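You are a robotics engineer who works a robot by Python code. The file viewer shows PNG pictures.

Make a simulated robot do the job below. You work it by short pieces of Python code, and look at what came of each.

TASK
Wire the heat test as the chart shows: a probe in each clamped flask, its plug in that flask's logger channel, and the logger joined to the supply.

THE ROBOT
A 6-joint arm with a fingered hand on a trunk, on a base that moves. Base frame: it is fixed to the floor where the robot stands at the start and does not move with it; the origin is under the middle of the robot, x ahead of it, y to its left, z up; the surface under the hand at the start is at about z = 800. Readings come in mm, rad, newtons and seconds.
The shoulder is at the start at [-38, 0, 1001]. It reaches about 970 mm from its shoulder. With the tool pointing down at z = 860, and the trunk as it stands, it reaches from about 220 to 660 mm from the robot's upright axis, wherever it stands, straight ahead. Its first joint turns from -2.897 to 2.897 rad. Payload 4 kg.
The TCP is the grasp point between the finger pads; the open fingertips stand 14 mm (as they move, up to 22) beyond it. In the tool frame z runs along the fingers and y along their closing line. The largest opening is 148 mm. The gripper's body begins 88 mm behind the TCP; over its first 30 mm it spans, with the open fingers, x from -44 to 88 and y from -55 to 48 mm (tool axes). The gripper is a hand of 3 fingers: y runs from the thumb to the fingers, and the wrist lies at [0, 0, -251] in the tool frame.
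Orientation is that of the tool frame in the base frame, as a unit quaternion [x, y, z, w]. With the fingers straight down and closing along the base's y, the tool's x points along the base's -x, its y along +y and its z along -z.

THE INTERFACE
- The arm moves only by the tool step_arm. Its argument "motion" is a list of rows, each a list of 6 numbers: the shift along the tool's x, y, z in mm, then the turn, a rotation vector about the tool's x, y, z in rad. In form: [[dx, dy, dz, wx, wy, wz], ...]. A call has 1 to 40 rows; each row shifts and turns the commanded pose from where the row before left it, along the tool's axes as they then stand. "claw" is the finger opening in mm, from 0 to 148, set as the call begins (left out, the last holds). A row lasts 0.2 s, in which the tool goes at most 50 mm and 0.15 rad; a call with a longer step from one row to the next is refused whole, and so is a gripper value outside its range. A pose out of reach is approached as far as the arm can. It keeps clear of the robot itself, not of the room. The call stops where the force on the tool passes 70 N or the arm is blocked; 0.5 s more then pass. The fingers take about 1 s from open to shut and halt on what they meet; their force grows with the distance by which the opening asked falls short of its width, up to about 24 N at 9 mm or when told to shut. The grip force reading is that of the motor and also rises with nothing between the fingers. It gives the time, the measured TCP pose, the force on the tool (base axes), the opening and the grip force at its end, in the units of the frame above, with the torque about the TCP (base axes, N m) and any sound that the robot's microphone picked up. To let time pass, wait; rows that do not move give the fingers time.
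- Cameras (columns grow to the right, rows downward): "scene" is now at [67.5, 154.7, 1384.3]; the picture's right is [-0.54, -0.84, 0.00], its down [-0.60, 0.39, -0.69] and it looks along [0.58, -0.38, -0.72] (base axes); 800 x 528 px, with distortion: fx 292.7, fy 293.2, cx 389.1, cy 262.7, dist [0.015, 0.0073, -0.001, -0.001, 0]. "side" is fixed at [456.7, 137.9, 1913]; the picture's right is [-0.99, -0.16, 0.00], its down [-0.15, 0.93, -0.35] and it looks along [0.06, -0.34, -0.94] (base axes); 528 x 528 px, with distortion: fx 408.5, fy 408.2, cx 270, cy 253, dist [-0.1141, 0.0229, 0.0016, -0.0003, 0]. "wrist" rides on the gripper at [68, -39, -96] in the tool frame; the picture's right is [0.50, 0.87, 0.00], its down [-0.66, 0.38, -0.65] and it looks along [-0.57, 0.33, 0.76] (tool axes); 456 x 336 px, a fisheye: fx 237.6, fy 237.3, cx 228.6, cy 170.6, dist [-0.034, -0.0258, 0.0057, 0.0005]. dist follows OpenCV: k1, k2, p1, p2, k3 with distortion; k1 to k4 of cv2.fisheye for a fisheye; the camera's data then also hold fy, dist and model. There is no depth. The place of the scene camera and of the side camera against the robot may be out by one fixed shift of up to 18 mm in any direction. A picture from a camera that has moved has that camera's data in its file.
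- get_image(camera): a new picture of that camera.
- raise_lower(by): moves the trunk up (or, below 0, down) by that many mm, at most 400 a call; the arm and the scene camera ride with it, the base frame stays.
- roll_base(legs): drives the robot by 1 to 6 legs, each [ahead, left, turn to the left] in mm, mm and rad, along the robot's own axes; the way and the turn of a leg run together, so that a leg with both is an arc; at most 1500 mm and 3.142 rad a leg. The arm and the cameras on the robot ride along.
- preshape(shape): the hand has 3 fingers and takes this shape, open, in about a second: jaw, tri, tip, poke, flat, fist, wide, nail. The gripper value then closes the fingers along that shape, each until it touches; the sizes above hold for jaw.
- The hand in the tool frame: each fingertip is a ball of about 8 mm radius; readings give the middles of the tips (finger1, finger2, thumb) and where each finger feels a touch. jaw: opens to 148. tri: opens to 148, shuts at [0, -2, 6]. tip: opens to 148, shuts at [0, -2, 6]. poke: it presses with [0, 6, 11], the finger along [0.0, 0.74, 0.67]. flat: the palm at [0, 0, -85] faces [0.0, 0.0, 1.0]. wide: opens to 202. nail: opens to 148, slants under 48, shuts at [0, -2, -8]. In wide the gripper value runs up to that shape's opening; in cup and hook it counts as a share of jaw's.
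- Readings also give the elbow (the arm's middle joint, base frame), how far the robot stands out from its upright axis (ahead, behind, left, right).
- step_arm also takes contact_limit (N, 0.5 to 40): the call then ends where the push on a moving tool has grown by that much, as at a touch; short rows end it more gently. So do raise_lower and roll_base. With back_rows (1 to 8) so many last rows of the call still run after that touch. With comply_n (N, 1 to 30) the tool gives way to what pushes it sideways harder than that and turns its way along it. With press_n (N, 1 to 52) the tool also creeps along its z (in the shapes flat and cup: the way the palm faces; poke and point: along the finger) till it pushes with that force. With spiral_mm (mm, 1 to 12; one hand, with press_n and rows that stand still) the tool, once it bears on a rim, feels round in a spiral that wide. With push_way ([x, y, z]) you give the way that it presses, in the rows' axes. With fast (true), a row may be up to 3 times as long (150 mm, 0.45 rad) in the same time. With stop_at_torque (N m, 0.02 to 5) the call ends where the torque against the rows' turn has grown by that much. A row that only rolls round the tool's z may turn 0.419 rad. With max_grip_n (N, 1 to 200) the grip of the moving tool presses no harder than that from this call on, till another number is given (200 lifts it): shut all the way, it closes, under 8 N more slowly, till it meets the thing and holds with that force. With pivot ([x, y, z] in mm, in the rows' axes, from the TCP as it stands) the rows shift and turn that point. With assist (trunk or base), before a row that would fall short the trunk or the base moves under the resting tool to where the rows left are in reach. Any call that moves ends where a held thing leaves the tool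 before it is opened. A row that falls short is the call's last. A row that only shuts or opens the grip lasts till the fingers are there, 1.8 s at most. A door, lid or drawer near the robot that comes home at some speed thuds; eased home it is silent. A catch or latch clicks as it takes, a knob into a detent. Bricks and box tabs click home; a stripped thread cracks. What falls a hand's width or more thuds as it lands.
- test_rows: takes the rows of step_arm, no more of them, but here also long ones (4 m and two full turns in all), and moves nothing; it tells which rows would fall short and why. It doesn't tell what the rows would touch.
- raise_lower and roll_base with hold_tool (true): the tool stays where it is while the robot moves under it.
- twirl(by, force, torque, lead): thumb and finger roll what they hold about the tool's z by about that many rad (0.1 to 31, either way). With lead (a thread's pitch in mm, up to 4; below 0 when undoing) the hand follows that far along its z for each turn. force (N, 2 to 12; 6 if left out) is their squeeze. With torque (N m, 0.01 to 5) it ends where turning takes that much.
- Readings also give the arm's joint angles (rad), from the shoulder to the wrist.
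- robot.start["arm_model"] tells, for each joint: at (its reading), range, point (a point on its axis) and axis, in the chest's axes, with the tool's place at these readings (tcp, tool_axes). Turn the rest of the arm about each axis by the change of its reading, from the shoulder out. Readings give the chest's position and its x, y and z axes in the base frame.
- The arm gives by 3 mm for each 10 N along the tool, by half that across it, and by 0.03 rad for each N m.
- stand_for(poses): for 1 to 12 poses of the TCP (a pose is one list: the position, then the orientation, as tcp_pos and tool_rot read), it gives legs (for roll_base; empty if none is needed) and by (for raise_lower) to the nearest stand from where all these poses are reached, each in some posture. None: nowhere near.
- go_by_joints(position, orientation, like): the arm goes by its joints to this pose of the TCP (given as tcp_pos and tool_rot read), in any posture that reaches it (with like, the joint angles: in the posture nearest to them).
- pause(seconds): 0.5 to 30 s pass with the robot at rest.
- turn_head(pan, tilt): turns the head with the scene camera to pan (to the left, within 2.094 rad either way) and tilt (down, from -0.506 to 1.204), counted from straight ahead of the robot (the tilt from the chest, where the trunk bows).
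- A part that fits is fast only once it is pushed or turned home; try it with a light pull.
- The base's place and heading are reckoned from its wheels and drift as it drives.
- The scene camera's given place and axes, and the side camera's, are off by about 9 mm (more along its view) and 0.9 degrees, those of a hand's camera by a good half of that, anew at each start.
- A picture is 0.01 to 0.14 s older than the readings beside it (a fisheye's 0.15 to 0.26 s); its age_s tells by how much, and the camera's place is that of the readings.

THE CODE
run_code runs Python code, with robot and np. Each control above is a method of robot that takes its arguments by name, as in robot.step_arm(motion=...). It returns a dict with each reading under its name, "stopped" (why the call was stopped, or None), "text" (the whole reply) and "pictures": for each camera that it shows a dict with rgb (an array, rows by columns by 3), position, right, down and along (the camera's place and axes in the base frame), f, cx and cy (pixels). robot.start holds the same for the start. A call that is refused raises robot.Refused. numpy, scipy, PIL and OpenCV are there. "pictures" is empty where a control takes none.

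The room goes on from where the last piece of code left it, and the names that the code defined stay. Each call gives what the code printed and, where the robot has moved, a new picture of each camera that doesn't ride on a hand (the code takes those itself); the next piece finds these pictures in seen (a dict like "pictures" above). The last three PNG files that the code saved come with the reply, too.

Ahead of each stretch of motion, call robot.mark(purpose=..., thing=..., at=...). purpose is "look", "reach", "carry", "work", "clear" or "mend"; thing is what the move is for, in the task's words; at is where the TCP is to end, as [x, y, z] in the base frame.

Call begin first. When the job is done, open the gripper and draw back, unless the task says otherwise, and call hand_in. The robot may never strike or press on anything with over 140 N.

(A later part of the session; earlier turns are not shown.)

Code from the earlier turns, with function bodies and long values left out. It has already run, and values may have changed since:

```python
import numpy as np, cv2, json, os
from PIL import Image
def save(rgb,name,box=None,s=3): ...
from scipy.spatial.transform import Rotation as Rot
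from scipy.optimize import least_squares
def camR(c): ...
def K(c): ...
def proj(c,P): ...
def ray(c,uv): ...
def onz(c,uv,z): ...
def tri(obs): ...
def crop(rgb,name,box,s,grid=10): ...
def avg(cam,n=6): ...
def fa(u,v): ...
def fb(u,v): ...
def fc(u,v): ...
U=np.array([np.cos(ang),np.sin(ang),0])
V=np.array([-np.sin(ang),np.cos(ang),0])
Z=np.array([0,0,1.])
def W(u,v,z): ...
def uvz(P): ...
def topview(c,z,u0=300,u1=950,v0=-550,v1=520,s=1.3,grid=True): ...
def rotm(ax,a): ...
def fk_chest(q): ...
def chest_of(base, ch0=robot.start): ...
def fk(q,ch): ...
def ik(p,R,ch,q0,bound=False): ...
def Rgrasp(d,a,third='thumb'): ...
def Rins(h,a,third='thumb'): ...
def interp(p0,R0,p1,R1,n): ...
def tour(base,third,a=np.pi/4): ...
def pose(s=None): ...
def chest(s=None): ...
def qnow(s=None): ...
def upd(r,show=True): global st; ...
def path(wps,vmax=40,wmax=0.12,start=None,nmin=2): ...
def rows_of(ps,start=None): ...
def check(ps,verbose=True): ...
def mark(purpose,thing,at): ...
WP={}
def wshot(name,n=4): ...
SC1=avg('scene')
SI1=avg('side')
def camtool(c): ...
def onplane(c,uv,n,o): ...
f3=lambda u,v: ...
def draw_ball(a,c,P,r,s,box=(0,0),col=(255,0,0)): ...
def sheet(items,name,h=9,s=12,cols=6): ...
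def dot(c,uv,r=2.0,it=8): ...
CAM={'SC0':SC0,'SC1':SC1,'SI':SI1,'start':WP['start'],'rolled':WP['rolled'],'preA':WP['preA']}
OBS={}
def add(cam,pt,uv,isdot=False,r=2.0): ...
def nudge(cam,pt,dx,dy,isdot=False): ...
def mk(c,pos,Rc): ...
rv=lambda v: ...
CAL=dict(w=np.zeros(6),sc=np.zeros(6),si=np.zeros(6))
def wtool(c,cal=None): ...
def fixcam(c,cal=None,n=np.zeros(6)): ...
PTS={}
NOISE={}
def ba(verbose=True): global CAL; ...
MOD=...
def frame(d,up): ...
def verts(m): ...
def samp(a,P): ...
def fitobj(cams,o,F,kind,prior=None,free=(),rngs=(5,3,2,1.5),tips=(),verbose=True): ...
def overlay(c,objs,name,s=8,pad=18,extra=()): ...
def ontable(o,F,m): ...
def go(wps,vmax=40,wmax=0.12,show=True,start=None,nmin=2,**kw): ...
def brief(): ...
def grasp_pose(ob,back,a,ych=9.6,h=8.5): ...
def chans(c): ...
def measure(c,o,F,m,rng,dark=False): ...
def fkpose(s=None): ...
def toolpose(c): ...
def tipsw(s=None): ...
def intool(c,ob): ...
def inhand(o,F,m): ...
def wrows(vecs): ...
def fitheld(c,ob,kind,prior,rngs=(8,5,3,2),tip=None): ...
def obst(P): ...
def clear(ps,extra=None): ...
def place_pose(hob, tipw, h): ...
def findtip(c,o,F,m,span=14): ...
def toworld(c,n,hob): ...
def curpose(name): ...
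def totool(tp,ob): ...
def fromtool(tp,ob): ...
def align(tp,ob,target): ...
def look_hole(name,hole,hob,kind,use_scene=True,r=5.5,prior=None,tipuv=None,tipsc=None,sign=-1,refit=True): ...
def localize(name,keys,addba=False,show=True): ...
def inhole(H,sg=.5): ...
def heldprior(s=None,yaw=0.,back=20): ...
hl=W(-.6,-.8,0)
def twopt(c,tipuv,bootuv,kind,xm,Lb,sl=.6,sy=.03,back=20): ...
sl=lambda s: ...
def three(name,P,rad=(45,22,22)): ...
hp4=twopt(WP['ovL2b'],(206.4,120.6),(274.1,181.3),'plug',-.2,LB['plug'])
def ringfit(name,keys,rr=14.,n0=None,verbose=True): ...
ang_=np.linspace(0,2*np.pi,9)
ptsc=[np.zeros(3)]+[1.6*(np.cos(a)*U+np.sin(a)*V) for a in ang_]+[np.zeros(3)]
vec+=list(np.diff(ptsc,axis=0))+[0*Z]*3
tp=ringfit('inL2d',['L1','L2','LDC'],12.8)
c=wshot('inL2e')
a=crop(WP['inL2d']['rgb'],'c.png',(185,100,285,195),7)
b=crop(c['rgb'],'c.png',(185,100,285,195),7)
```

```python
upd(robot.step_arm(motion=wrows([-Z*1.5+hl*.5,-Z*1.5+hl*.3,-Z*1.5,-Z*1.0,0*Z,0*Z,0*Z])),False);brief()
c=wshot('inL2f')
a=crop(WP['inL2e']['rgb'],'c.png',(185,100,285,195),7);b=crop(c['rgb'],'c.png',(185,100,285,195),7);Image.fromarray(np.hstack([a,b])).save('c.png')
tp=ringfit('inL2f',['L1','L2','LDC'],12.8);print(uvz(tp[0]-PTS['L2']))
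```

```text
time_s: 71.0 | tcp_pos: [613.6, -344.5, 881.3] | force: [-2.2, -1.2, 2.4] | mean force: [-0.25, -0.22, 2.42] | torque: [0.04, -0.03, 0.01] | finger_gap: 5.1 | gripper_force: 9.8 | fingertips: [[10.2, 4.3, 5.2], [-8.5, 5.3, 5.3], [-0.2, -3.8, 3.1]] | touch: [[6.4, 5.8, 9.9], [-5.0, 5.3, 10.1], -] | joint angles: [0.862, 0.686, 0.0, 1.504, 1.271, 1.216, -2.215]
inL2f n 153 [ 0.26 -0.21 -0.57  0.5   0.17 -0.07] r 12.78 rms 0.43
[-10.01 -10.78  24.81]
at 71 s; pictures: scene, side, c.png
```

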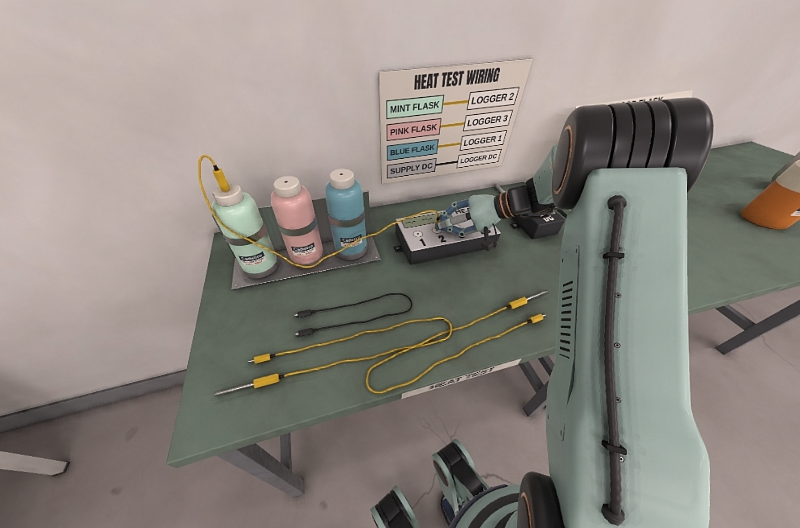

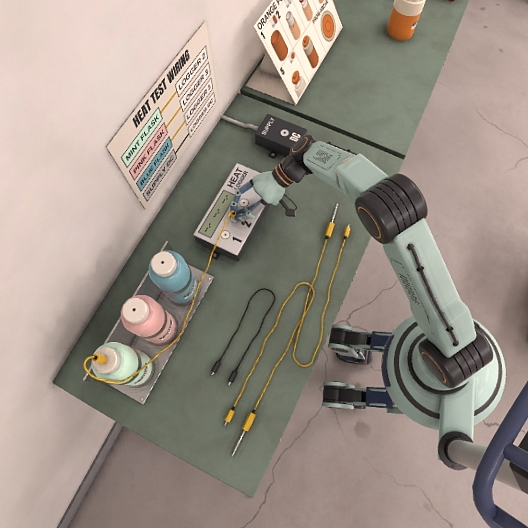

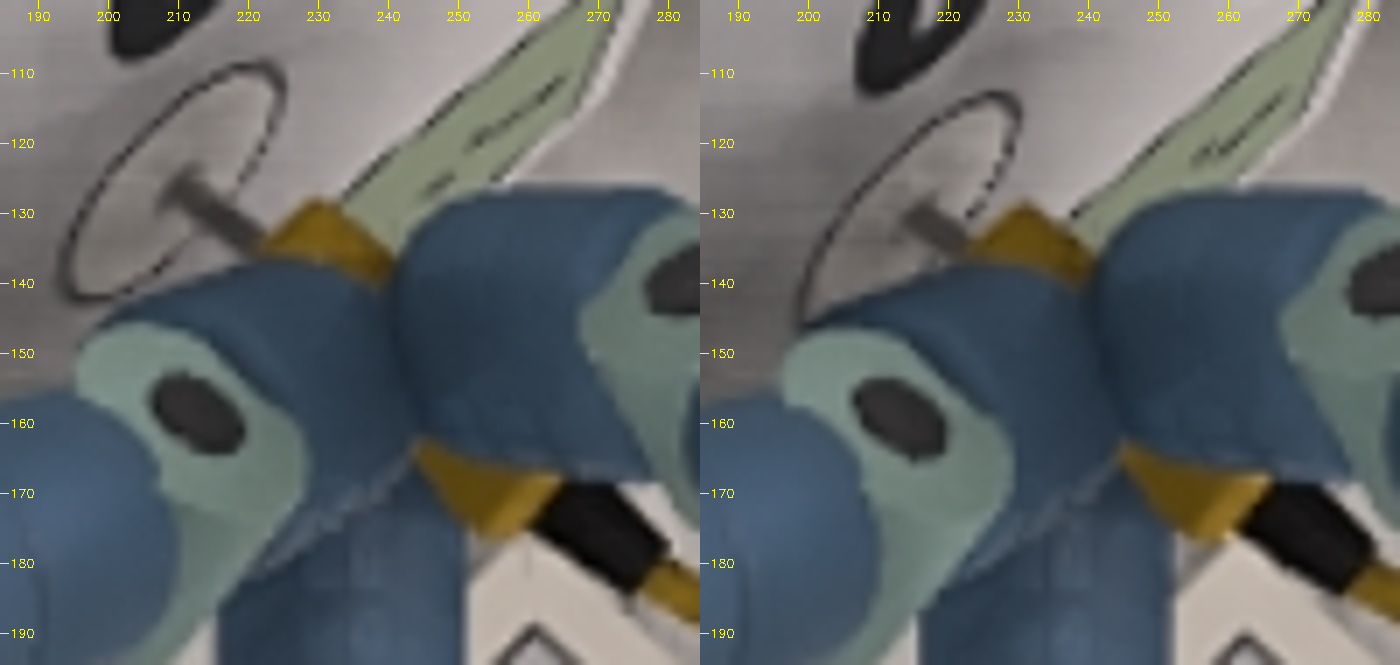

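```python
upd(robot.step_arm(motion=wrows([-Z*1.5]*6+[-Z*1.0,0*Z,0*Z]),contact_limit=5),False);brief()
c=wshot('inL2g')
a=crop(WP['inL2f']['rgb'],'c.png',(185,100,285,195),7);b=crop(c['rgb'],'c.png',(185,100,285,195),7);Image.fromarray(np.hstack([a,b])).save('c.png')
tp=ringfit('inL2g',['L1','L2','LDC'],12.8);print(uvz(tp[0]-PTS['L2']))
```

```text
time_s: 72.8 | tcp_pos: [614.5, -345.3, 876.5] | force: [-1.2, -0.7, 1.8] | torque: [0.0, 0.0, -0.02] | finger_gap: 5.2 | gripper_force: 10.2 | fingertips: [[10.2, 4.3, 5.2], [-8.5, 5.3, 5.3], [-0.2, -3.8, 3.1]] | touch: [[6.2, 6.5, 8.9], [-5.0, 4.5, 8.7], -] | joint angles: [0.862, 0.695, 0.0, 1.503, 1.276, 1.216, -2.222] | stopped in row 6: the force on the tool changed by as much as was asked; the commanded pose now lies on the row's line, as far along as the tool got
inL2g n 146 [ 0.17 -0.48 -0.73  0.74  0.15 -0.54] r 12.77 rms 0.60
[ -9.55 -11.69  20.8 ]
at 73 s; pictures: scene, side, c.png
```

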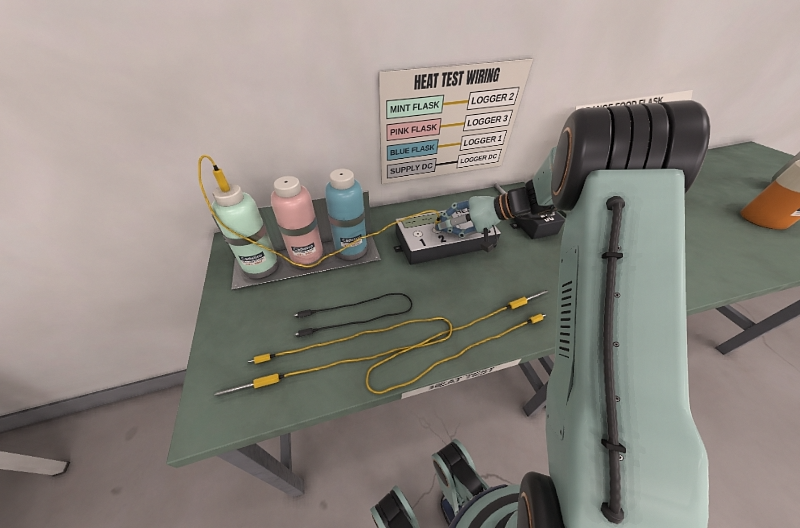

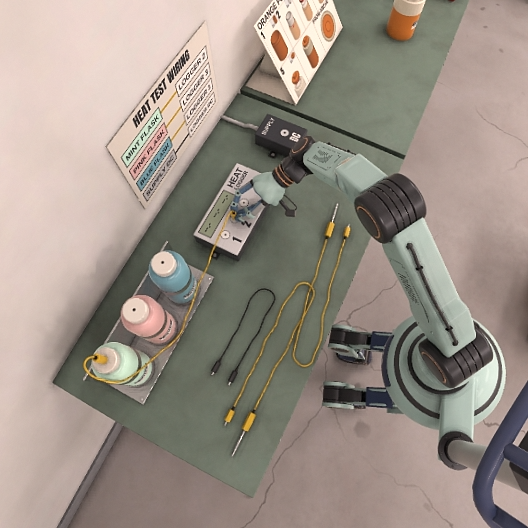

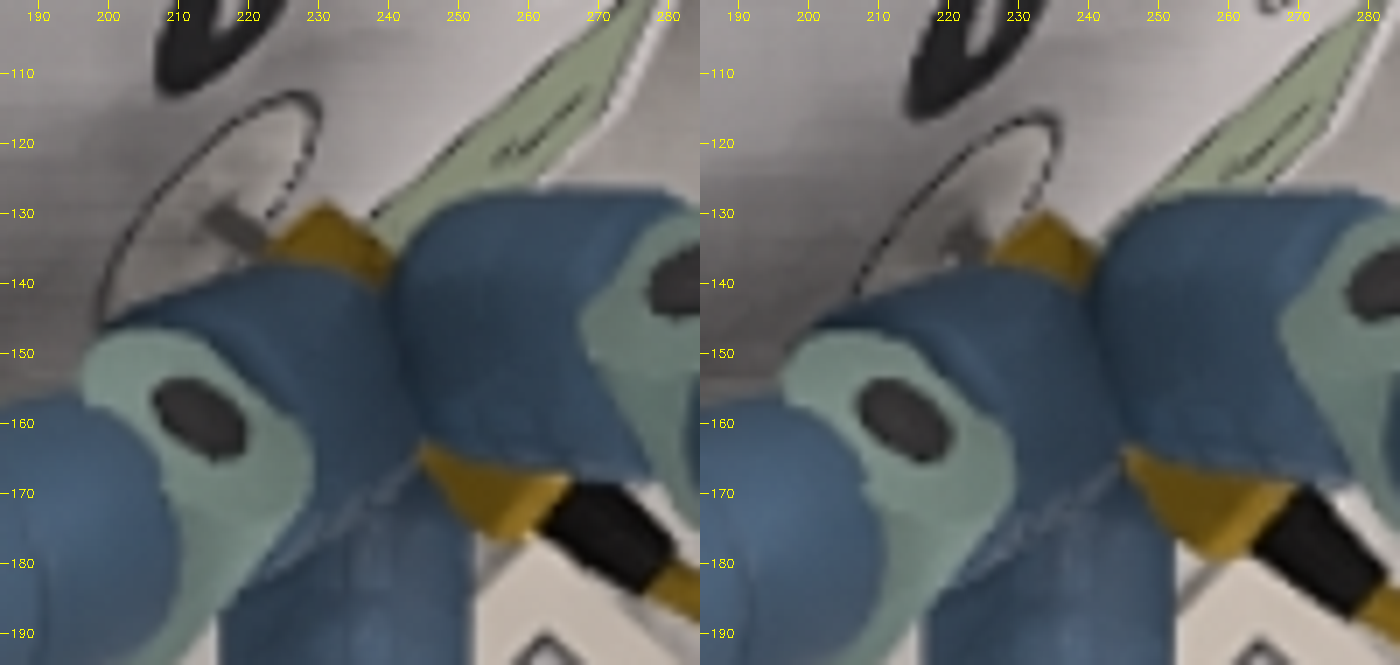

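```python
def regrip_pose(H,h,zface,up,theta):
    Rg=Rins(h,np.radians(90-theta));C=np.r_[H[:2],H[2]+zface+up];return C-Rg@np.array([0,0,5.5]),Rg
pg,Rg=regrip_pose(PTS['L2'],hl,5.5,20.5,28)
ps=path([(pg,Rg)],8,.09,start=tp);check(ps);clear(ps);print(uvz(pg-tp[0]))
mark('work','plug into logger channel 2',pg)
go([(pg,Rg)],8,.09,start=tp,claw=27)
c=wshot('reL2');tp=ringfit('reL2',['L1','L2','L3','LDC'],12.8);cw=fixcam(c,None,NOISE['reL2']);cw['pin']=False
ob=fitobj([cw],PTS['L2']+Z*5.5,frame(-Z,hl),'plug',inhole(PTS['L2']),rngs=(6,4,3,2));print('face above',ob[0][2]-PTS['L2'][2])
overlay(cw,[ob],'a.png',pad=60);h=totool(tp,ob);print(h[0]-h[1][:,0]*20.5,h[1][:,0])
```

```text
rows 8 qend [ 0.71  0.59  1.37  0.72  1.03 -1.7 ] err 0.000 margin [2.   1.36 1.06 1.59 0.79 0.78] min|q5| 1.03 maxdq [0.03 0.02 0.03 0.1  0.04 0.09]
clear {'palm': (32, 'logger', 0), 'cuff': (86, 'logger', 0), 'wrist': (125, 'logger', 0), 'cam': (68, 'logger', 0), 'k1': (56, 'logger', 0), 'k2': (54, 'logger', 0), 'kt': (-2, 'logger', 0)}
[ 8.    9.62 10.05]
time_s: 74.8 | tcp_pos: [626.0, -338.5, 885.5] | force: [1.4, -0.3, 0.5] | torque: [0.03, -0.03, -0.01] | finger_gap: 27.0 | gripper_force: 0.0 | fingertips: [[19.0, 11.2, 6.3], [-18.1, 10.6, 5.8], [-0.4, -22.4, 5.7]] | joint angles: [0.705, 0.583, 0.0, 1.374, 0.707, 1.023, -1.688]
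  off [ 1.06  1.05 -0.36] [-0.44  0.47 -0.25]
reL2 n 140 [-0.05 -0.03  0.04  1.97 -0.   -0.27] r 12.81 rms 0.13
plug n [37] rms 1.90 o [ 632.26 -337.72  856.46] d [   1.4   -2.1 -100. ] up [-0.81 -0.59  0.  ] {}
face above 1.4575094999672729
[-2.32  1.52 10.06] [-0.03 -0.46  0.89]
at 75 s; pictures: scene, side, a.png
```

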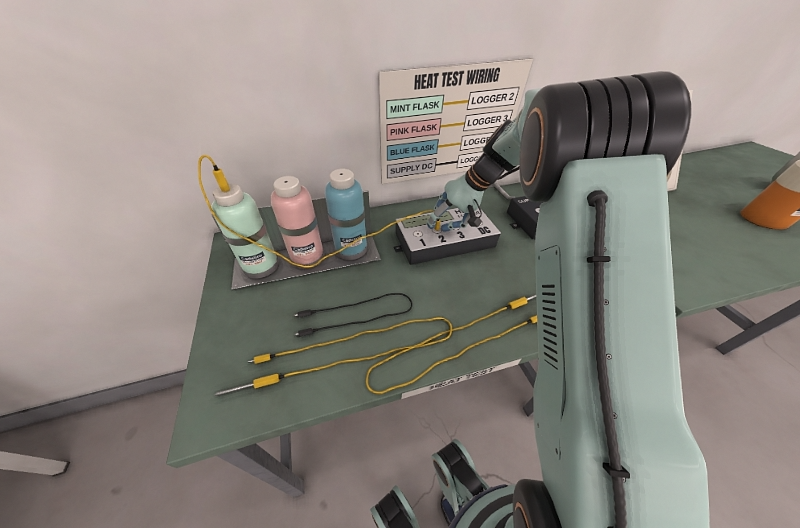

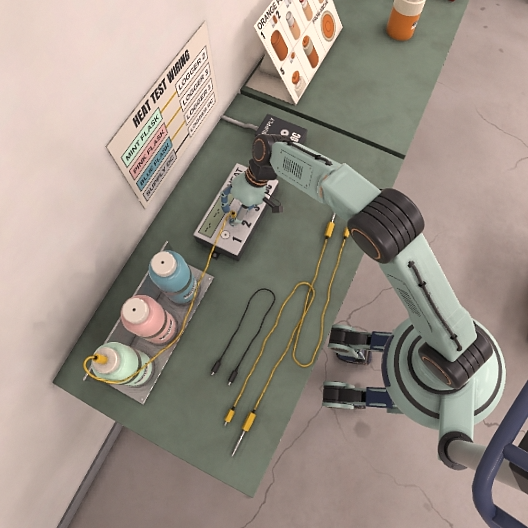

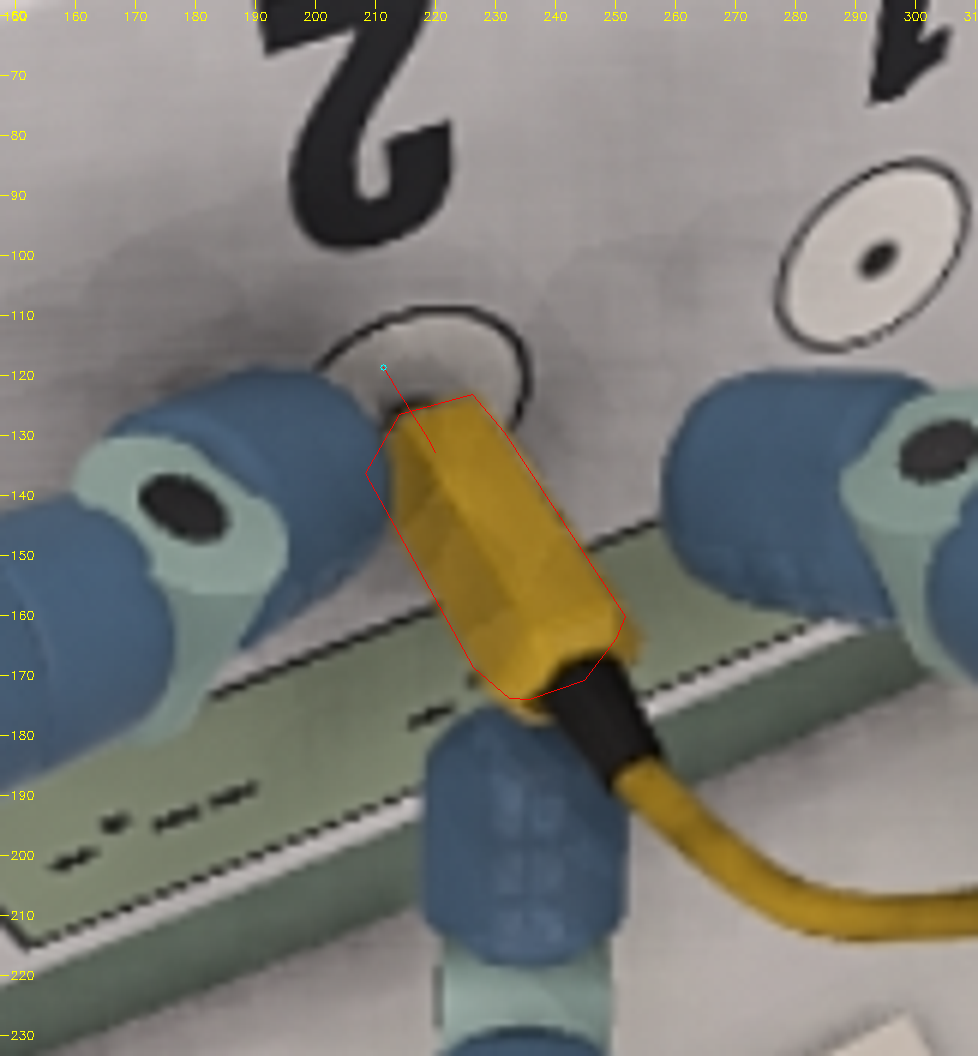

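```python
print(uvz(tp[0]-pg))
upd(robot.step_arm(motion=[[0]*6]*4,claw=0,max_grip_n=18),False);brief()
upd(robot.step_arm(motion=wrows([-Z*2]*4+[-Z*1.5]*4),contact_limit=12),False);brief()
c=wshot('reL2b');tp2=ringfit('reL2b',['L1','L2','L3','LDC'],12.8);print(uvz(tp2[0]-tp[0]))
cw=fixcam(c,None,NOISE['reL2b']);overlay(cw,[(PTS['L2'],frame(-Z,hl),MOD['plug'])],'a.png',pad=50)
```

```text
[ 0.58  0.85 -0.69]
time_s: 76.7 | tcp_pos: [624.2, -338.6, 884.2] | force: [-2.4, -1.5, 0.0] | mean force: [-1.04, -0.64, 0.16] | torque: [-0.11, 0.07, -0.01] | finger_gap: 10.2 | gripper_force: 18.6 | fingertips: [[11.1, 5.8, 6.3], [-10.6, 4.8, 5.4], [-0.2, -13.3, 5.4]] | touch: [[6.3, 3.9, 5.3], [-5.1, 3.0, 3.7], [-0.3, -8.9, 8.2]] | joint angles: [0.705, 0.581, 0.0, 1.377, 0.703, 1.021, -1.688]
time_s: 79.1 | tcp_pos: [623.3, -338.5, 879.8] | force: [-3.6, -1.1, 2.7] | torque: [-0.06, 0.09, 0.01] | finger_gap: 9.9 | gripper_force: 17.8 | fingertips: [[9.7, 8.0, 6.1], [-10.3, 6.1, 5.2], [0.1, -11.7, 5.4]] | touch: [[5.5, 4.8, 5.1], [-5.4, 4.4, 4.4], [-0.1, -8.2, 6.6]] | joint angles: [0.705, 0.59, 0.0, 1.379, 0.707, 1.012, -1.695] | heard: snap | stopped in row 8: the force on the tool changed by as much as was asked; the commanded pose now lies on the row's line, as far along as the tool got
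reL2b n 147 [-0.28 -0.98  0.01  0.03  0.23 -0.37] r 12.81 rms 0.15
[-1.1  -1.82 -6.16]
at 79 s; pictures: scene, side, a.png
```

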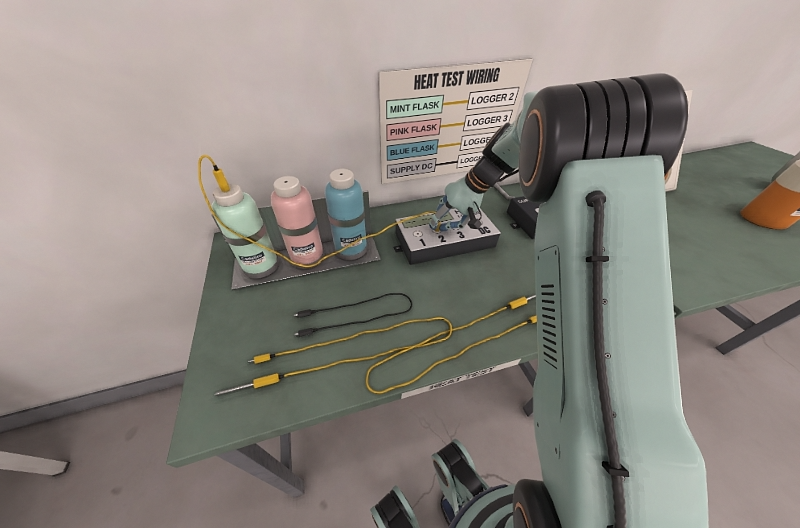

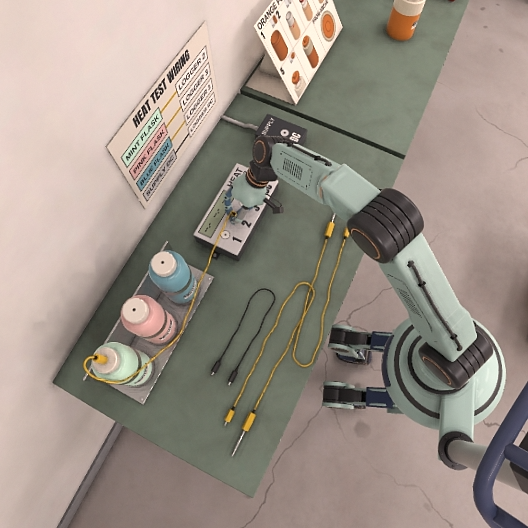

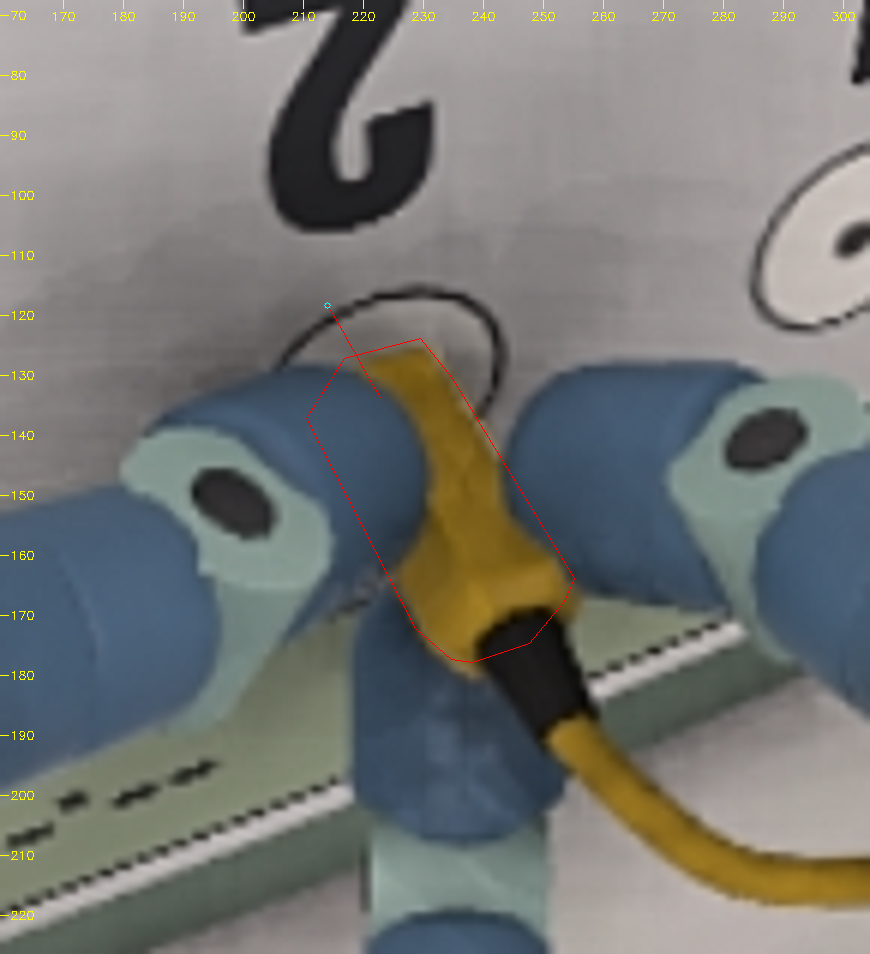

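```python
ba(1)
a=crop(WP['rolled']['rgb'],'a.png',(240,75,350,155),10)
cams=[fixcam(SI1,None,NOISE['SI']),fixcam(SC1,None,NOISE['SC1'])]
for cam in cams: cam['wt']=1
OBJ={}
OBJ['Bprobe']=fitobj(cams,W(419.5,344,807.9),frame(V,Z),'probe',ontable,rngs=(3,2,1.5))
OBJ['Bplug']=fitobj(cams,W(468,348,806.5),frame(V,Z),'plug',ontable,rngs=(3,2,1.5))
cams3=cams+[fixcam(WP['rolled'],None,NOISE['rolled'])]
OBJ['Cprobe']=fitobj(cams3,W(452,-263,807.9),frame(W(.14,-1,0),Z),'probe',ontable,rngs=(3,2,1.5))
OBJ['Cplug']=fitobj(cams,W(402,-270,806.5),frame(W(.17,-1,0),Z),'plug',ontable,rngs=(3,2,1.5))
for k,o in OBJ.items():print(k,uvz(o[0]),uvz(o[1][:,0]))
overlay(cams[0],[OBJ['Bprobe'],OBJ['Bplug']],'b.png',s=12,pad=8)
overlay(cams[0],[OBJ['Cprobe'],OBJ['Cplug']],'c.png',s=12,pad=8)
```

```text
cost 31.107112123253177 {'w': array([-3.44, -1.82,  2.72,  1.1 , -0.17, -1.27]), 'sc': array([  2.19, -11.11, -14.96,  -0.65,   0.29,  -1.02]), 'si': array([ -2.25, -15.11, -17.14,   1.31,  -1.08,  -1.51])} sd w [0.49 0.48 0.62 0.58 0.6  0.51] base [0.77 0.03 0.43]
L1 [ 643.14 -285.39  855.75] [699.06 -79.98 855.75] sd [0.72 0.53 0.59]
L2 [ 626.81 -337.9   855.58] [ 699.18 -134.97  855.58] sd [0.72 0.53 0.6 ]
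L3 [ 610.69 -390.37  855.66] [ 699.48 -189.86  855.66] sd [0.78 0.62 0.63]
LDC [ 589.81 -457.22  855.64] [ 699.56 -259.9   855.64] sd [0.77 0.88 0.62]
SDC [ 530.43 -647.02  856.4 ] [ 699.66 -458.77  856.4 ] sd [1.35 1.85 1.65]
blue [ 736.75 -126.36 1036.65] [ 740.82   99.77 1036.65] sd [0.76 0.66 0.68]
mint [ 808.28  102.96 1036.57] [ 740.49  339.98 1036.57] sd [1.03 0.64 0.77]
pink [ 772.55  -11.8  1036.61] [ 740.72  219.79 1036.61] sd [0.84 0.67 0.72]
probe n [20, 32] rms 0.90 o [503.7  202.78 808.02] d [30.4 95.3 -0.1] up [-0.01  0.    1.  ] {}
plug n [11, 14] rms 1.00 o [552.53 190.77 806.56] d [31.6 94.9 -0. ] up [ 0. -0.  1.] {}
probe n [14, 22, 30] rms 1.00 o [ 353.38 -389.35  807.98] d [-16.1 -98.7  -0.1] up [-0.01  0.    1.  ] {}
plug n [9, 11] rms 0.96 o [ 303.13 -381.69  806.55] d [-16.1 -98.7  -0. ] up [-0. -0.  1.] {}
Bprobe [420.   344.14 808.02] [ 0.01  1.   -0.  ]
Bplug [470.19 347.28 806.56] [ 0.02  1.   -0.  ]
Cprobe [ 453.65 -265.84  807.98] [ 0.14 -0.99 -0.  ]
Cplug [ 403.41 -273.56  806.55] [ 0.14 -0.99 -0.  ]
at 79 s; pictures: a.png, b.png, c.png
```

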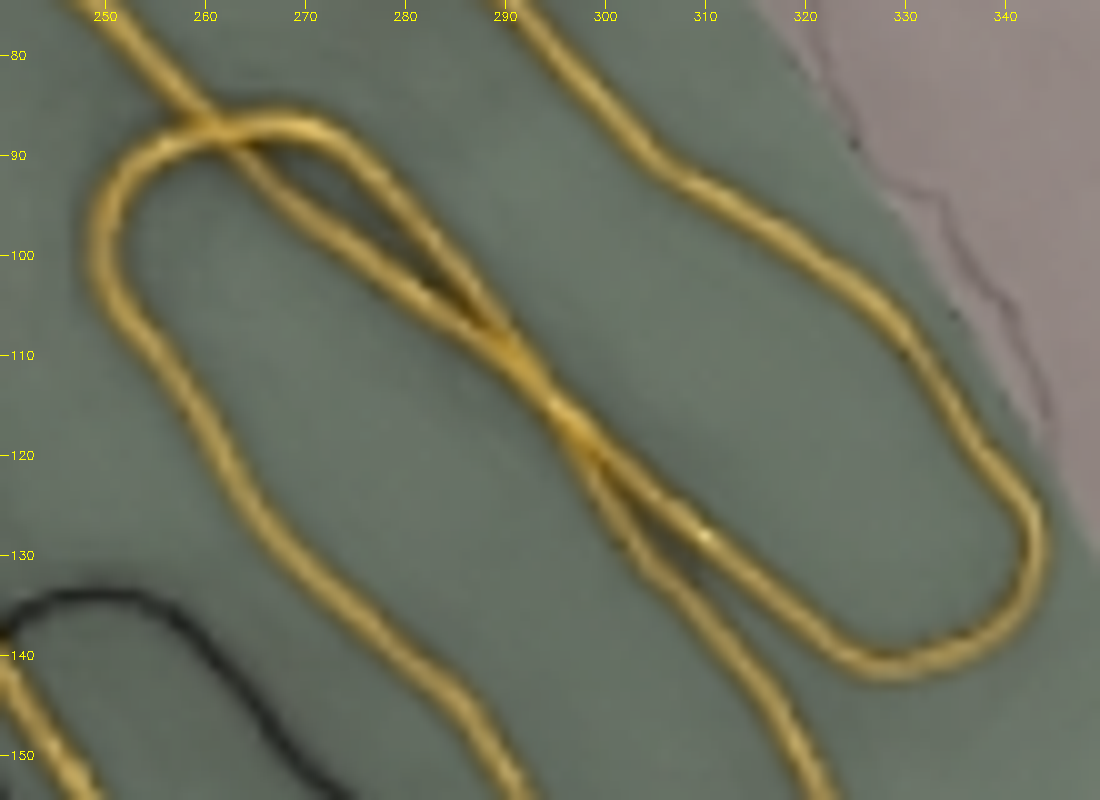

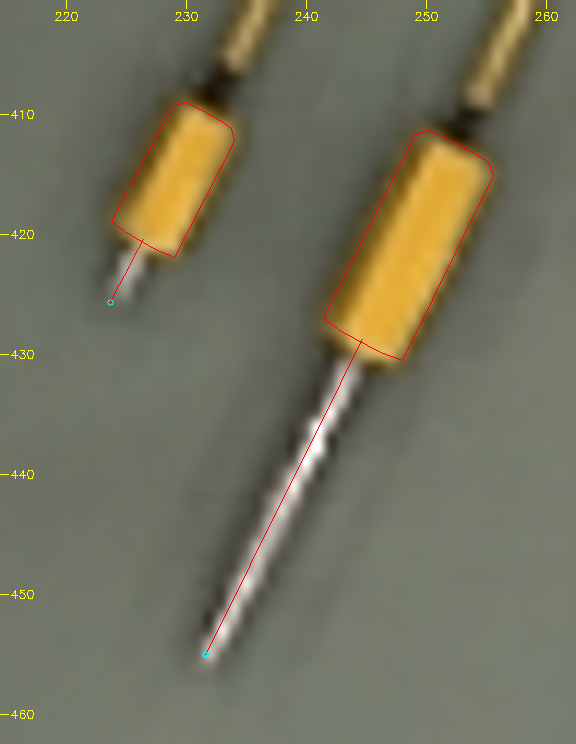

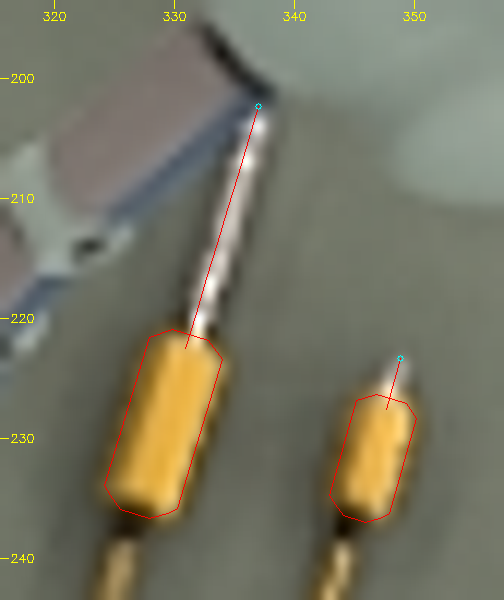

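```python
for k in [k for k in OBS if k[0]=='ovL2b']:OBS.pop(k)
CAM.pop('ovL2b');ba(0);print(CAL['w'],PTS['L2'],PTS['L3'])
def slerp(R0,R1,s): return R0@Rot.from_rotvec(Rot.from_matrix(R0.T@R1).as_rotvec()*s).as_matrix()
tp=ringfit('reL2b',['L1','L2','L3','LDC'],12.8);p0,R0=tp
gp,gR=grasp_pose(OBJ['Bprobe'],29,50,ych=8.8,h=8.5);dP=OBJ['Bprobe'][1][:,0]
pb=p0+Z*45+hl*45
wps=[(W(560,-60,990),slerp(R0,gR,.35)),(W(440,240,915),slerp(R0,gR,.92)),(gp+Z*19,gR)]
ps=path([(pb,R0)]+wps,42,.135,start=tp);qs=check(ps);clear(ps[2:]);clear([(gp,gR)]);print(qs[::2])
print(np.degrees(Rot.from_matrix(R0.T@gR).as_rotvec()))
```

```text
[-3.51 -1.74  2.91  0.8  -0.11 -1.01] [ 627.04 -338.04  855.01] [ 610.85 -390.56  855.02]
reL2b n 147 [-0.28 -0.98  0.01  0.03  0.23 -0.37] r 12.81 rms 0.15
rows 25 qend [-0.08  0.31  2.28  1.62  0.78  0.48] err 0.000 margin [2.05 1.47 0.29 1.24 0.69 1.29] min|q5| 0.78 maxdq [0.09 0.07 0.06 0.16 0.08 0.15]
clear {'palm': (53, 'table', 22), 'cuff': (106, 'table', 22), 'wrist': (139, 'table', 22), 'cam': (114, 'table', 22), 'k1': (35, 'table', 22), 'k2': (35, 'table', 22), 'kt': (90, 'table', 22)}
clear {'palm': (34, 'table', 0), 'cuff': (87, 'table', 0), 'wrist': (120, 'table', 0), 'cam': (95, 'table', 0), 'k1': (16, 'table', 0), 'k2': (16, 'table', 0), 'kt': (71, 'table', 0)}
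[[ 0.7   0.59  1.38  0.71  1.01 -1.7 ]
 [ 0.77  0.55  1.37  0.69  1.09 -1.71]
 [ 0.8   0.41  1.47  0.64  1.17 -1.53]
 [ 0.77  0.33  1.53  0.59  1.23 -1.23]
 [ 0.73  0.27  1.59  0.57  1.28 -0.93]
 [ 0.67  0.22  1.65  0.57  1.31 -0.64]
 [ 0.61  0.18  1.72  0.6   1.32 -0.37]
 [ 0.55  0.15  1.81  0.66  1.3  -0.11]
 [ 0.47  0.12  1.91  0.74  1.26  0.13]
 [ 0.38  0.1   2.02  0.86  1.17  0.35]
 [ 0.25  0.1   2.14  1.02  1.05  0.54]
 [ 0.08  0.14  2.24  1.27  0.89  0.63]
 [-0.05  0.27  2.28  1.56  0.79  0.51]]
[ 30.67  29.4  145.42]
at 79 s; pictures: none, as the robot has not moved
```

```python
def release(tp,pb,thing,claw=30,vmax=22):
    mark('clear',thing,pb);p0,R0=tp
    ps=[(p0+Z*.7,R0),(p0+Z*1.5,R0)]+path([(pb,R0)],vmax,start=(p0+Z*1.5,R0))
    upd(robot.step_arm(motion=rows_of(ps,tp),claw=claw),False);brief();return (pb,R0)
s1=release(tp,pb,'plug in logger channel 2')
c=wshot('offL2');save(c['rgb'],'b.png',(100,0,400,260),3)
mark('reach','probe for the pink flask',gp)
go(wps,42,.135,start=s1)
def lookflat(name,ob,kind,rngs=(8,5,3,2),pad=60):
    c=wshot(name);cc=fixcam(c)
    o=fitobj([cc],ob[0],ob[1],kind,ontable,rngs=rngs,verbose=False);uv=findtip(cc,*o,span=6)
    o=fitobj([cc],o[0],o[1],kind,ontable,rngs=(2.5,2),tips=[(cc,uv,.6)])
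    overlay(cc,[o],'a.png',pad=pad);print('moved',uvz(o[0]-ob[0]));return o
oB=lookflat('hovB',OBJ['Bprobe'],'probe')
gp,gR=grasp_pose(oB,29,50,ych=8.8,h=8.5);tp=curpose('hovB');print(gp-tp[0],np.degrees(Rot.from_matrix(gR@tp[1].T).as_rotvec()))
```

```text
time_s: 82.4 | tcp_pos: [588.5, -365.3, 922.4] | force: [-0.3, -0.3, -0.6] | torque: [0.0, 0.02, -0.02] | finger_gap: 30.4 | gripper_force: 0.0 | fingertips: [[19.6, 12.7, 6.0], [-20.0, 11.8, 6.4], [0.4, -23.5, 5.8]] | joint angles: [0.792, 0.525, 0.0, 1.384, 0.695, 1.114, -1.724]
time_s: 87.3 | tcp_pos: [493.6, 178.0, 839.2] | force: [-0.7, -1.1, 0.2] | torque: [0.02, 0.03, 0.0] | finger_gap: 30.4 | gripper_force: 0.0 | fingertips: [[19.6, 12.7, 6.0], [-20.0, 11.8, 6.4], [0.4, -23.5, 5.8]] | joint angles: [-0.077, 0.311, 0.0, 2.285, 1.635, 0.787, 0.457]
  off [-1.49  2.2   0.78] [ 0.53 -0.05  0.22]
probe n [70] rms 0.88 o [502.65 205.12 807.77] d [29.2 95.7  0.4] up [ 0. -0.  1.] {}
moved [-1.71  1.91 -0.25]
[  0.75  -0.07 -19.34] [-0.44  0.03  0.54]
at 87 s; pictures: scene, side, b.png, a.png
```

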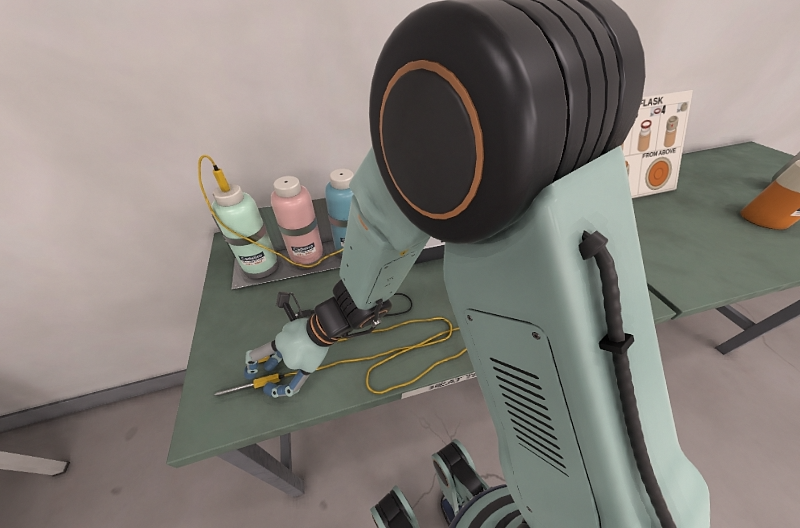

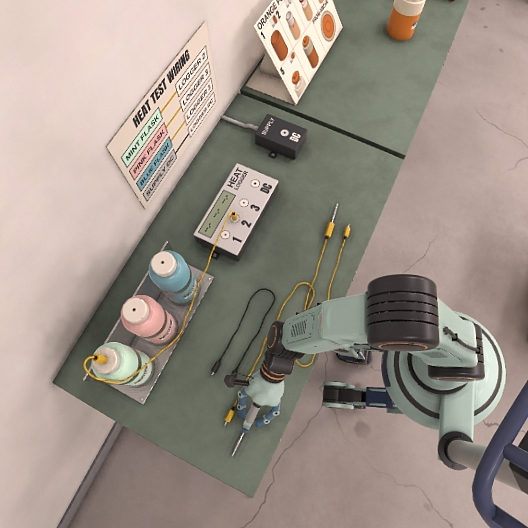

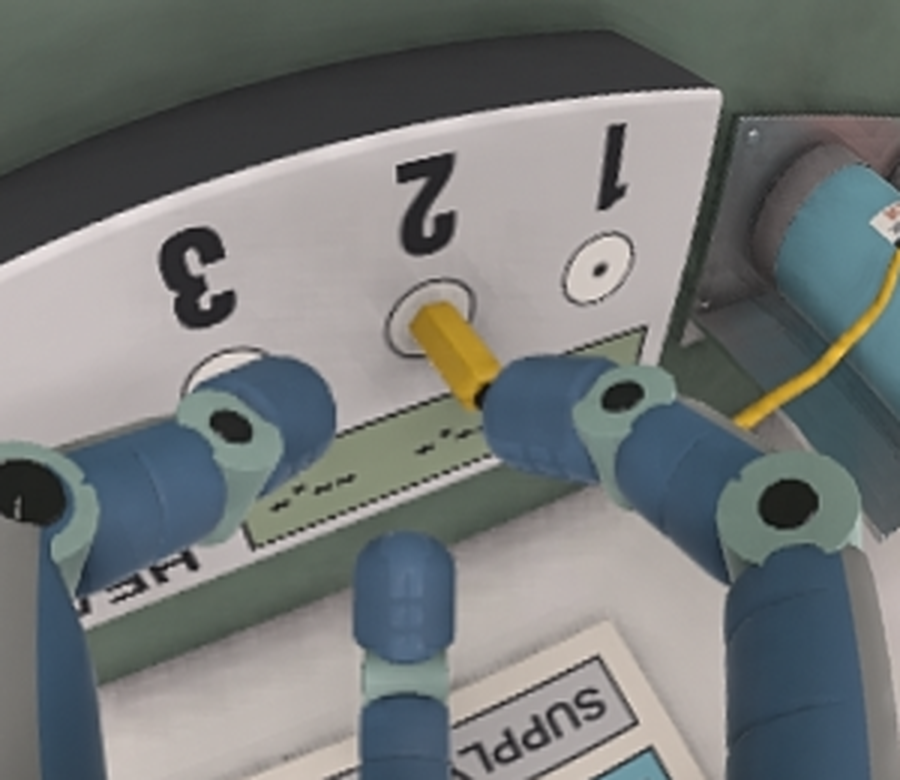

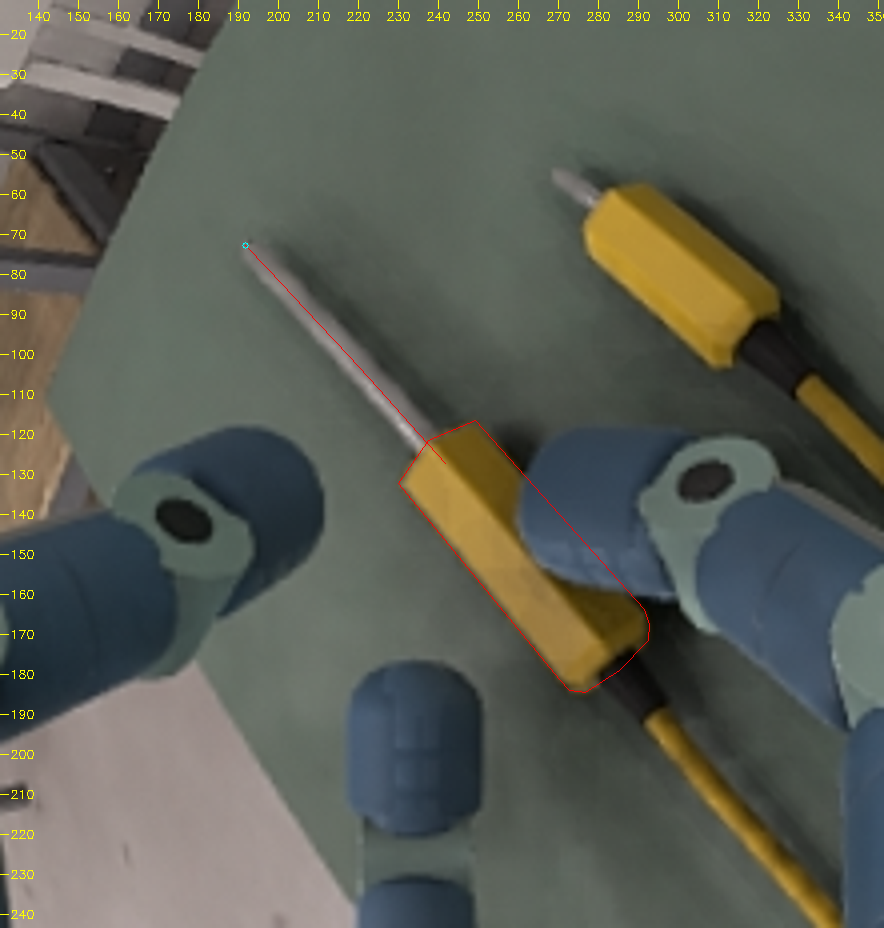

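```python
OBJ['Bplug']=fitobj([fixcam(WP['hovB'])],OBJ['Bplug'][0]+oB[0]-OBJ['Bprobe'][0],OBJ['Bplug'][1],'plug',ontable,rngs=(5,3,2))
def pinch(tp,gp,gR,claw,extra=2.2,force=6):
    ps=path([(gp+Z*5,gR)],5,start=tp)+[(gp+Z*z,gR) for z in(2.5,.5,-1.2,-2.6)]
    upd(robot.step_arm(motion=rows_of(ps,tp),contact_limit=3,claw=claw),False);brief()
    upd(robot.step_arm(motion=wrows([-Z*extra*.6,-Z*extra*.4,0*Z,0*Z,0*Z,0*Z]),claw=0,max_grip_n=force),False);brief()
pinch(tp,gp,gR,27)
c=wshot('gripB');save(c['rgb'],'a.png',(140,40,330,230),5)
```

```text
plug n [51] rms 0.58 o [549.74 191.54 806.53] d [29.5 95.6  0.1] up [-0. -0.  1.] {}
time_s: 89.7 | tcp_pos: [494.9, 177.2, 819.6] | force: [0.7, -1.2, 3.2] | torque: [0.0, -0.04, -0.01] | finger_gap: 26.6 | gripper_force: 0.0 | fingertips: [[18.2, 9.7, 6.1], [-18.1, 10.3, 5.5], [0.9, -21.4, 6.2]] | touch: [[20.1, 16.3, 11.1], [-21.5, 17.8, 11.0], -] | joint angles: [-0.079, 0.36, 0.0, 2.274, 1.669, 0.782, 0.398] | stopped in row 9: the force on the tool changed by as much as was asked; the commanded pose now lies on the row's line, as far along as the tool got
time_s: 91.3 | tcp_pos: [494.6, 177.6, 818.3] | force: [-0.2, 0.0, 2.1] | mean force: [-0.36, 0.31, 3.01] | torque: [0.01, 0.04, 0.01] | finger_gap: 11.8 | gripper_force: 6.1 | fingertips: [[13.6, 6.2, 4.6], [-15.7, 6.6, 5.7], [-0.2, -9.3, 5.7]] | touch: [[8.4, 7.3, 5.5], [-8.3, 6.8, 6.1], [-0.6, -4.9, 9.6]] | joint angles: [-0.079, 0.367, 0.0, 2.271, 1.672, 0.784, 0.393]
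at 91 s; pictures: scene, side, a.png
```

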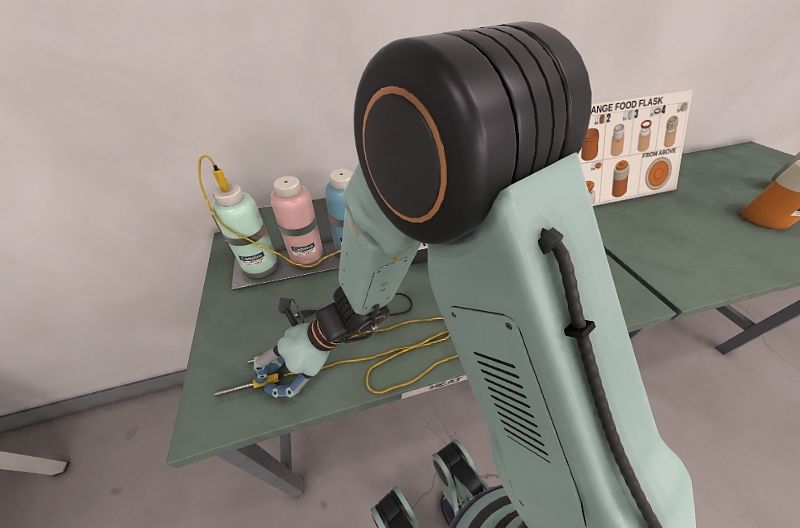

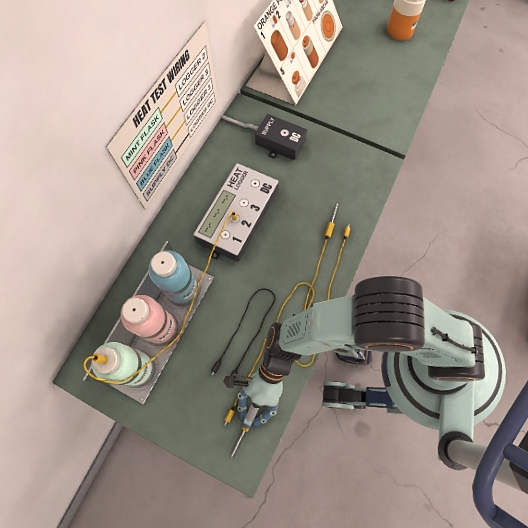

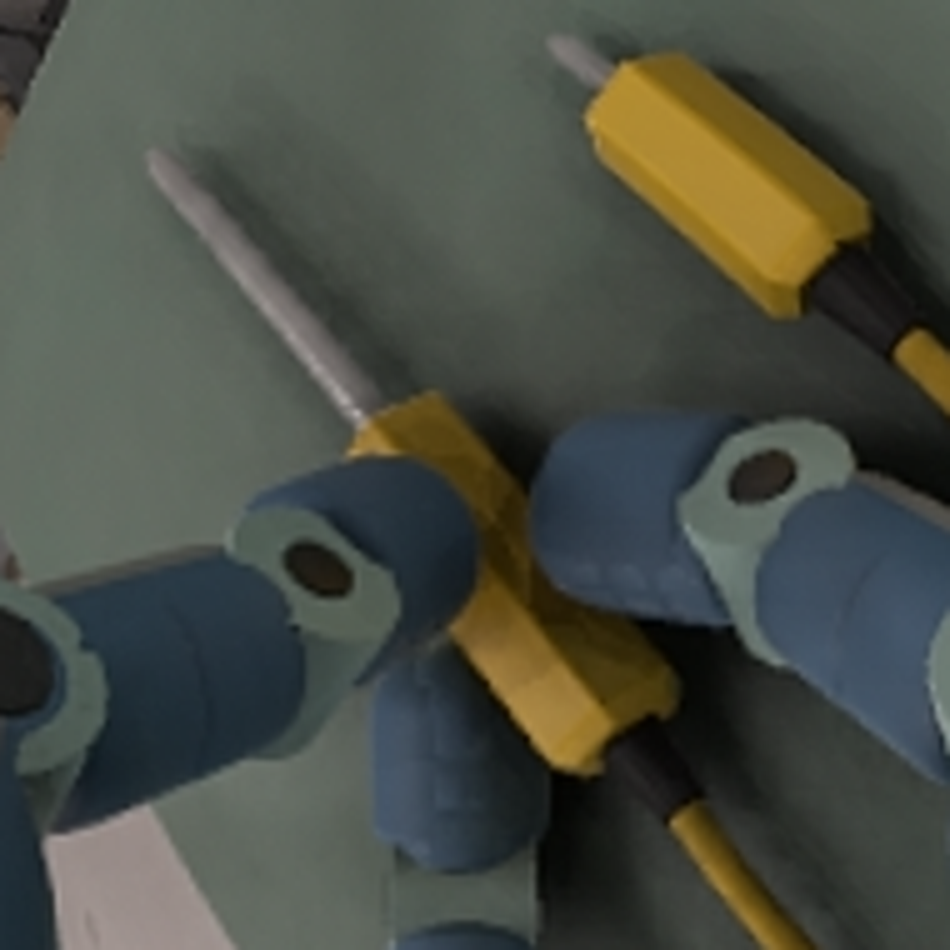

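```python
def guess(kind,theta,back):
    t=np.radians(theta);d=np.array([0,-np.sin(t),np.cos(t)]);n=np.array([0,np.cos(t),np.sin(t)])
    ch=np.array([0,7.8,8.8])+n*3 if kind=='probe' else np.array([0,4.5,7.8])+n*3.3
    return ch+d*back,frame(d,-n),MOD[kind]
hB=guess('probe',48,28);hp_=W(-.98,.2,0)
p1,R1=place_pose(hB,PTS['pink']+Z*20,hp_);tp=curpose('gripB');p0,R0=tp
wps=[(p0+Z*28,R0),(W(470,290,960),slerp(R0,R1,.35)),(W(590,235,1125),slerp(R0,R1,.9)),(p1-U*45+Z*8,R1),(p1,R1)]
def carry(wps,tp,vmax=30,wmax=.1,dry=False,tip=None):
    ps=[(tp[0]+Z*z,tp[1]) for z in(3,9)]+path(wps,vmax,wmax,start=(tp[0]+Z*9,tp[1]))
    if dry: qs=check(ps);clear(ps[3:],tip);return qs
    upd(robot.step_arm(motion=rows_of(ps,tp)),False);brief()
qs=carry(wps,tp,dry=True,tip=hB[0]+hB[1][:,0]*70)
if qs[:,4].min()>.2:
    mark('carry','probe for the pink flask',p1);carry(wps,tp)
    c=three('ovPink',PTS['pink']+Z*40,(45,34,34))
```

```text
rows 29 qend [-0.26  0.26  1.23 -0.75  0.92  1.04] err 0.000 margin [2.43 1.45 0.29 1.19 1.03 1.47] min|q5| 0.64 maxdq [0.04 0.08 0.09 0.17 0.04 0.14]
clear {'palm': (76, 'table', 0), 'cuff': (129, 'table', 0), 'wrist': (164, 'table', 0), 'cam': (138, 'table', 0), 'k1': (58, 'table', 0), 'k2': (57, 'table', 0), 'kt': (108, 'pink', 25), 'tip': (19, 'pink', 25)}
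time_s: 97.7 | tcp_pos: [762.1, -4.9, 1151.9] | force: [0.3, -0.8, -0.7] | torque: [0.02, 0.01, 0.04] | finger_gap: 9.8 | gripper_force: 6.2 | fingertips: [[11.0, 5.0, 5.2], [-13.2, 4.4, 5.2], [0.0, -3.7, 2.8]] | touch: [[6.6, 7.0, 9.8], [-7.6, 6.7, 8.4], [-0.9, -1.0, 8.0]] | joint angles: [-0.255, 0.264, 0.0, 1.227, -0.744, 0.915, 1.038]
at 98 s; pictures: scene, side, a.png, b.png
```

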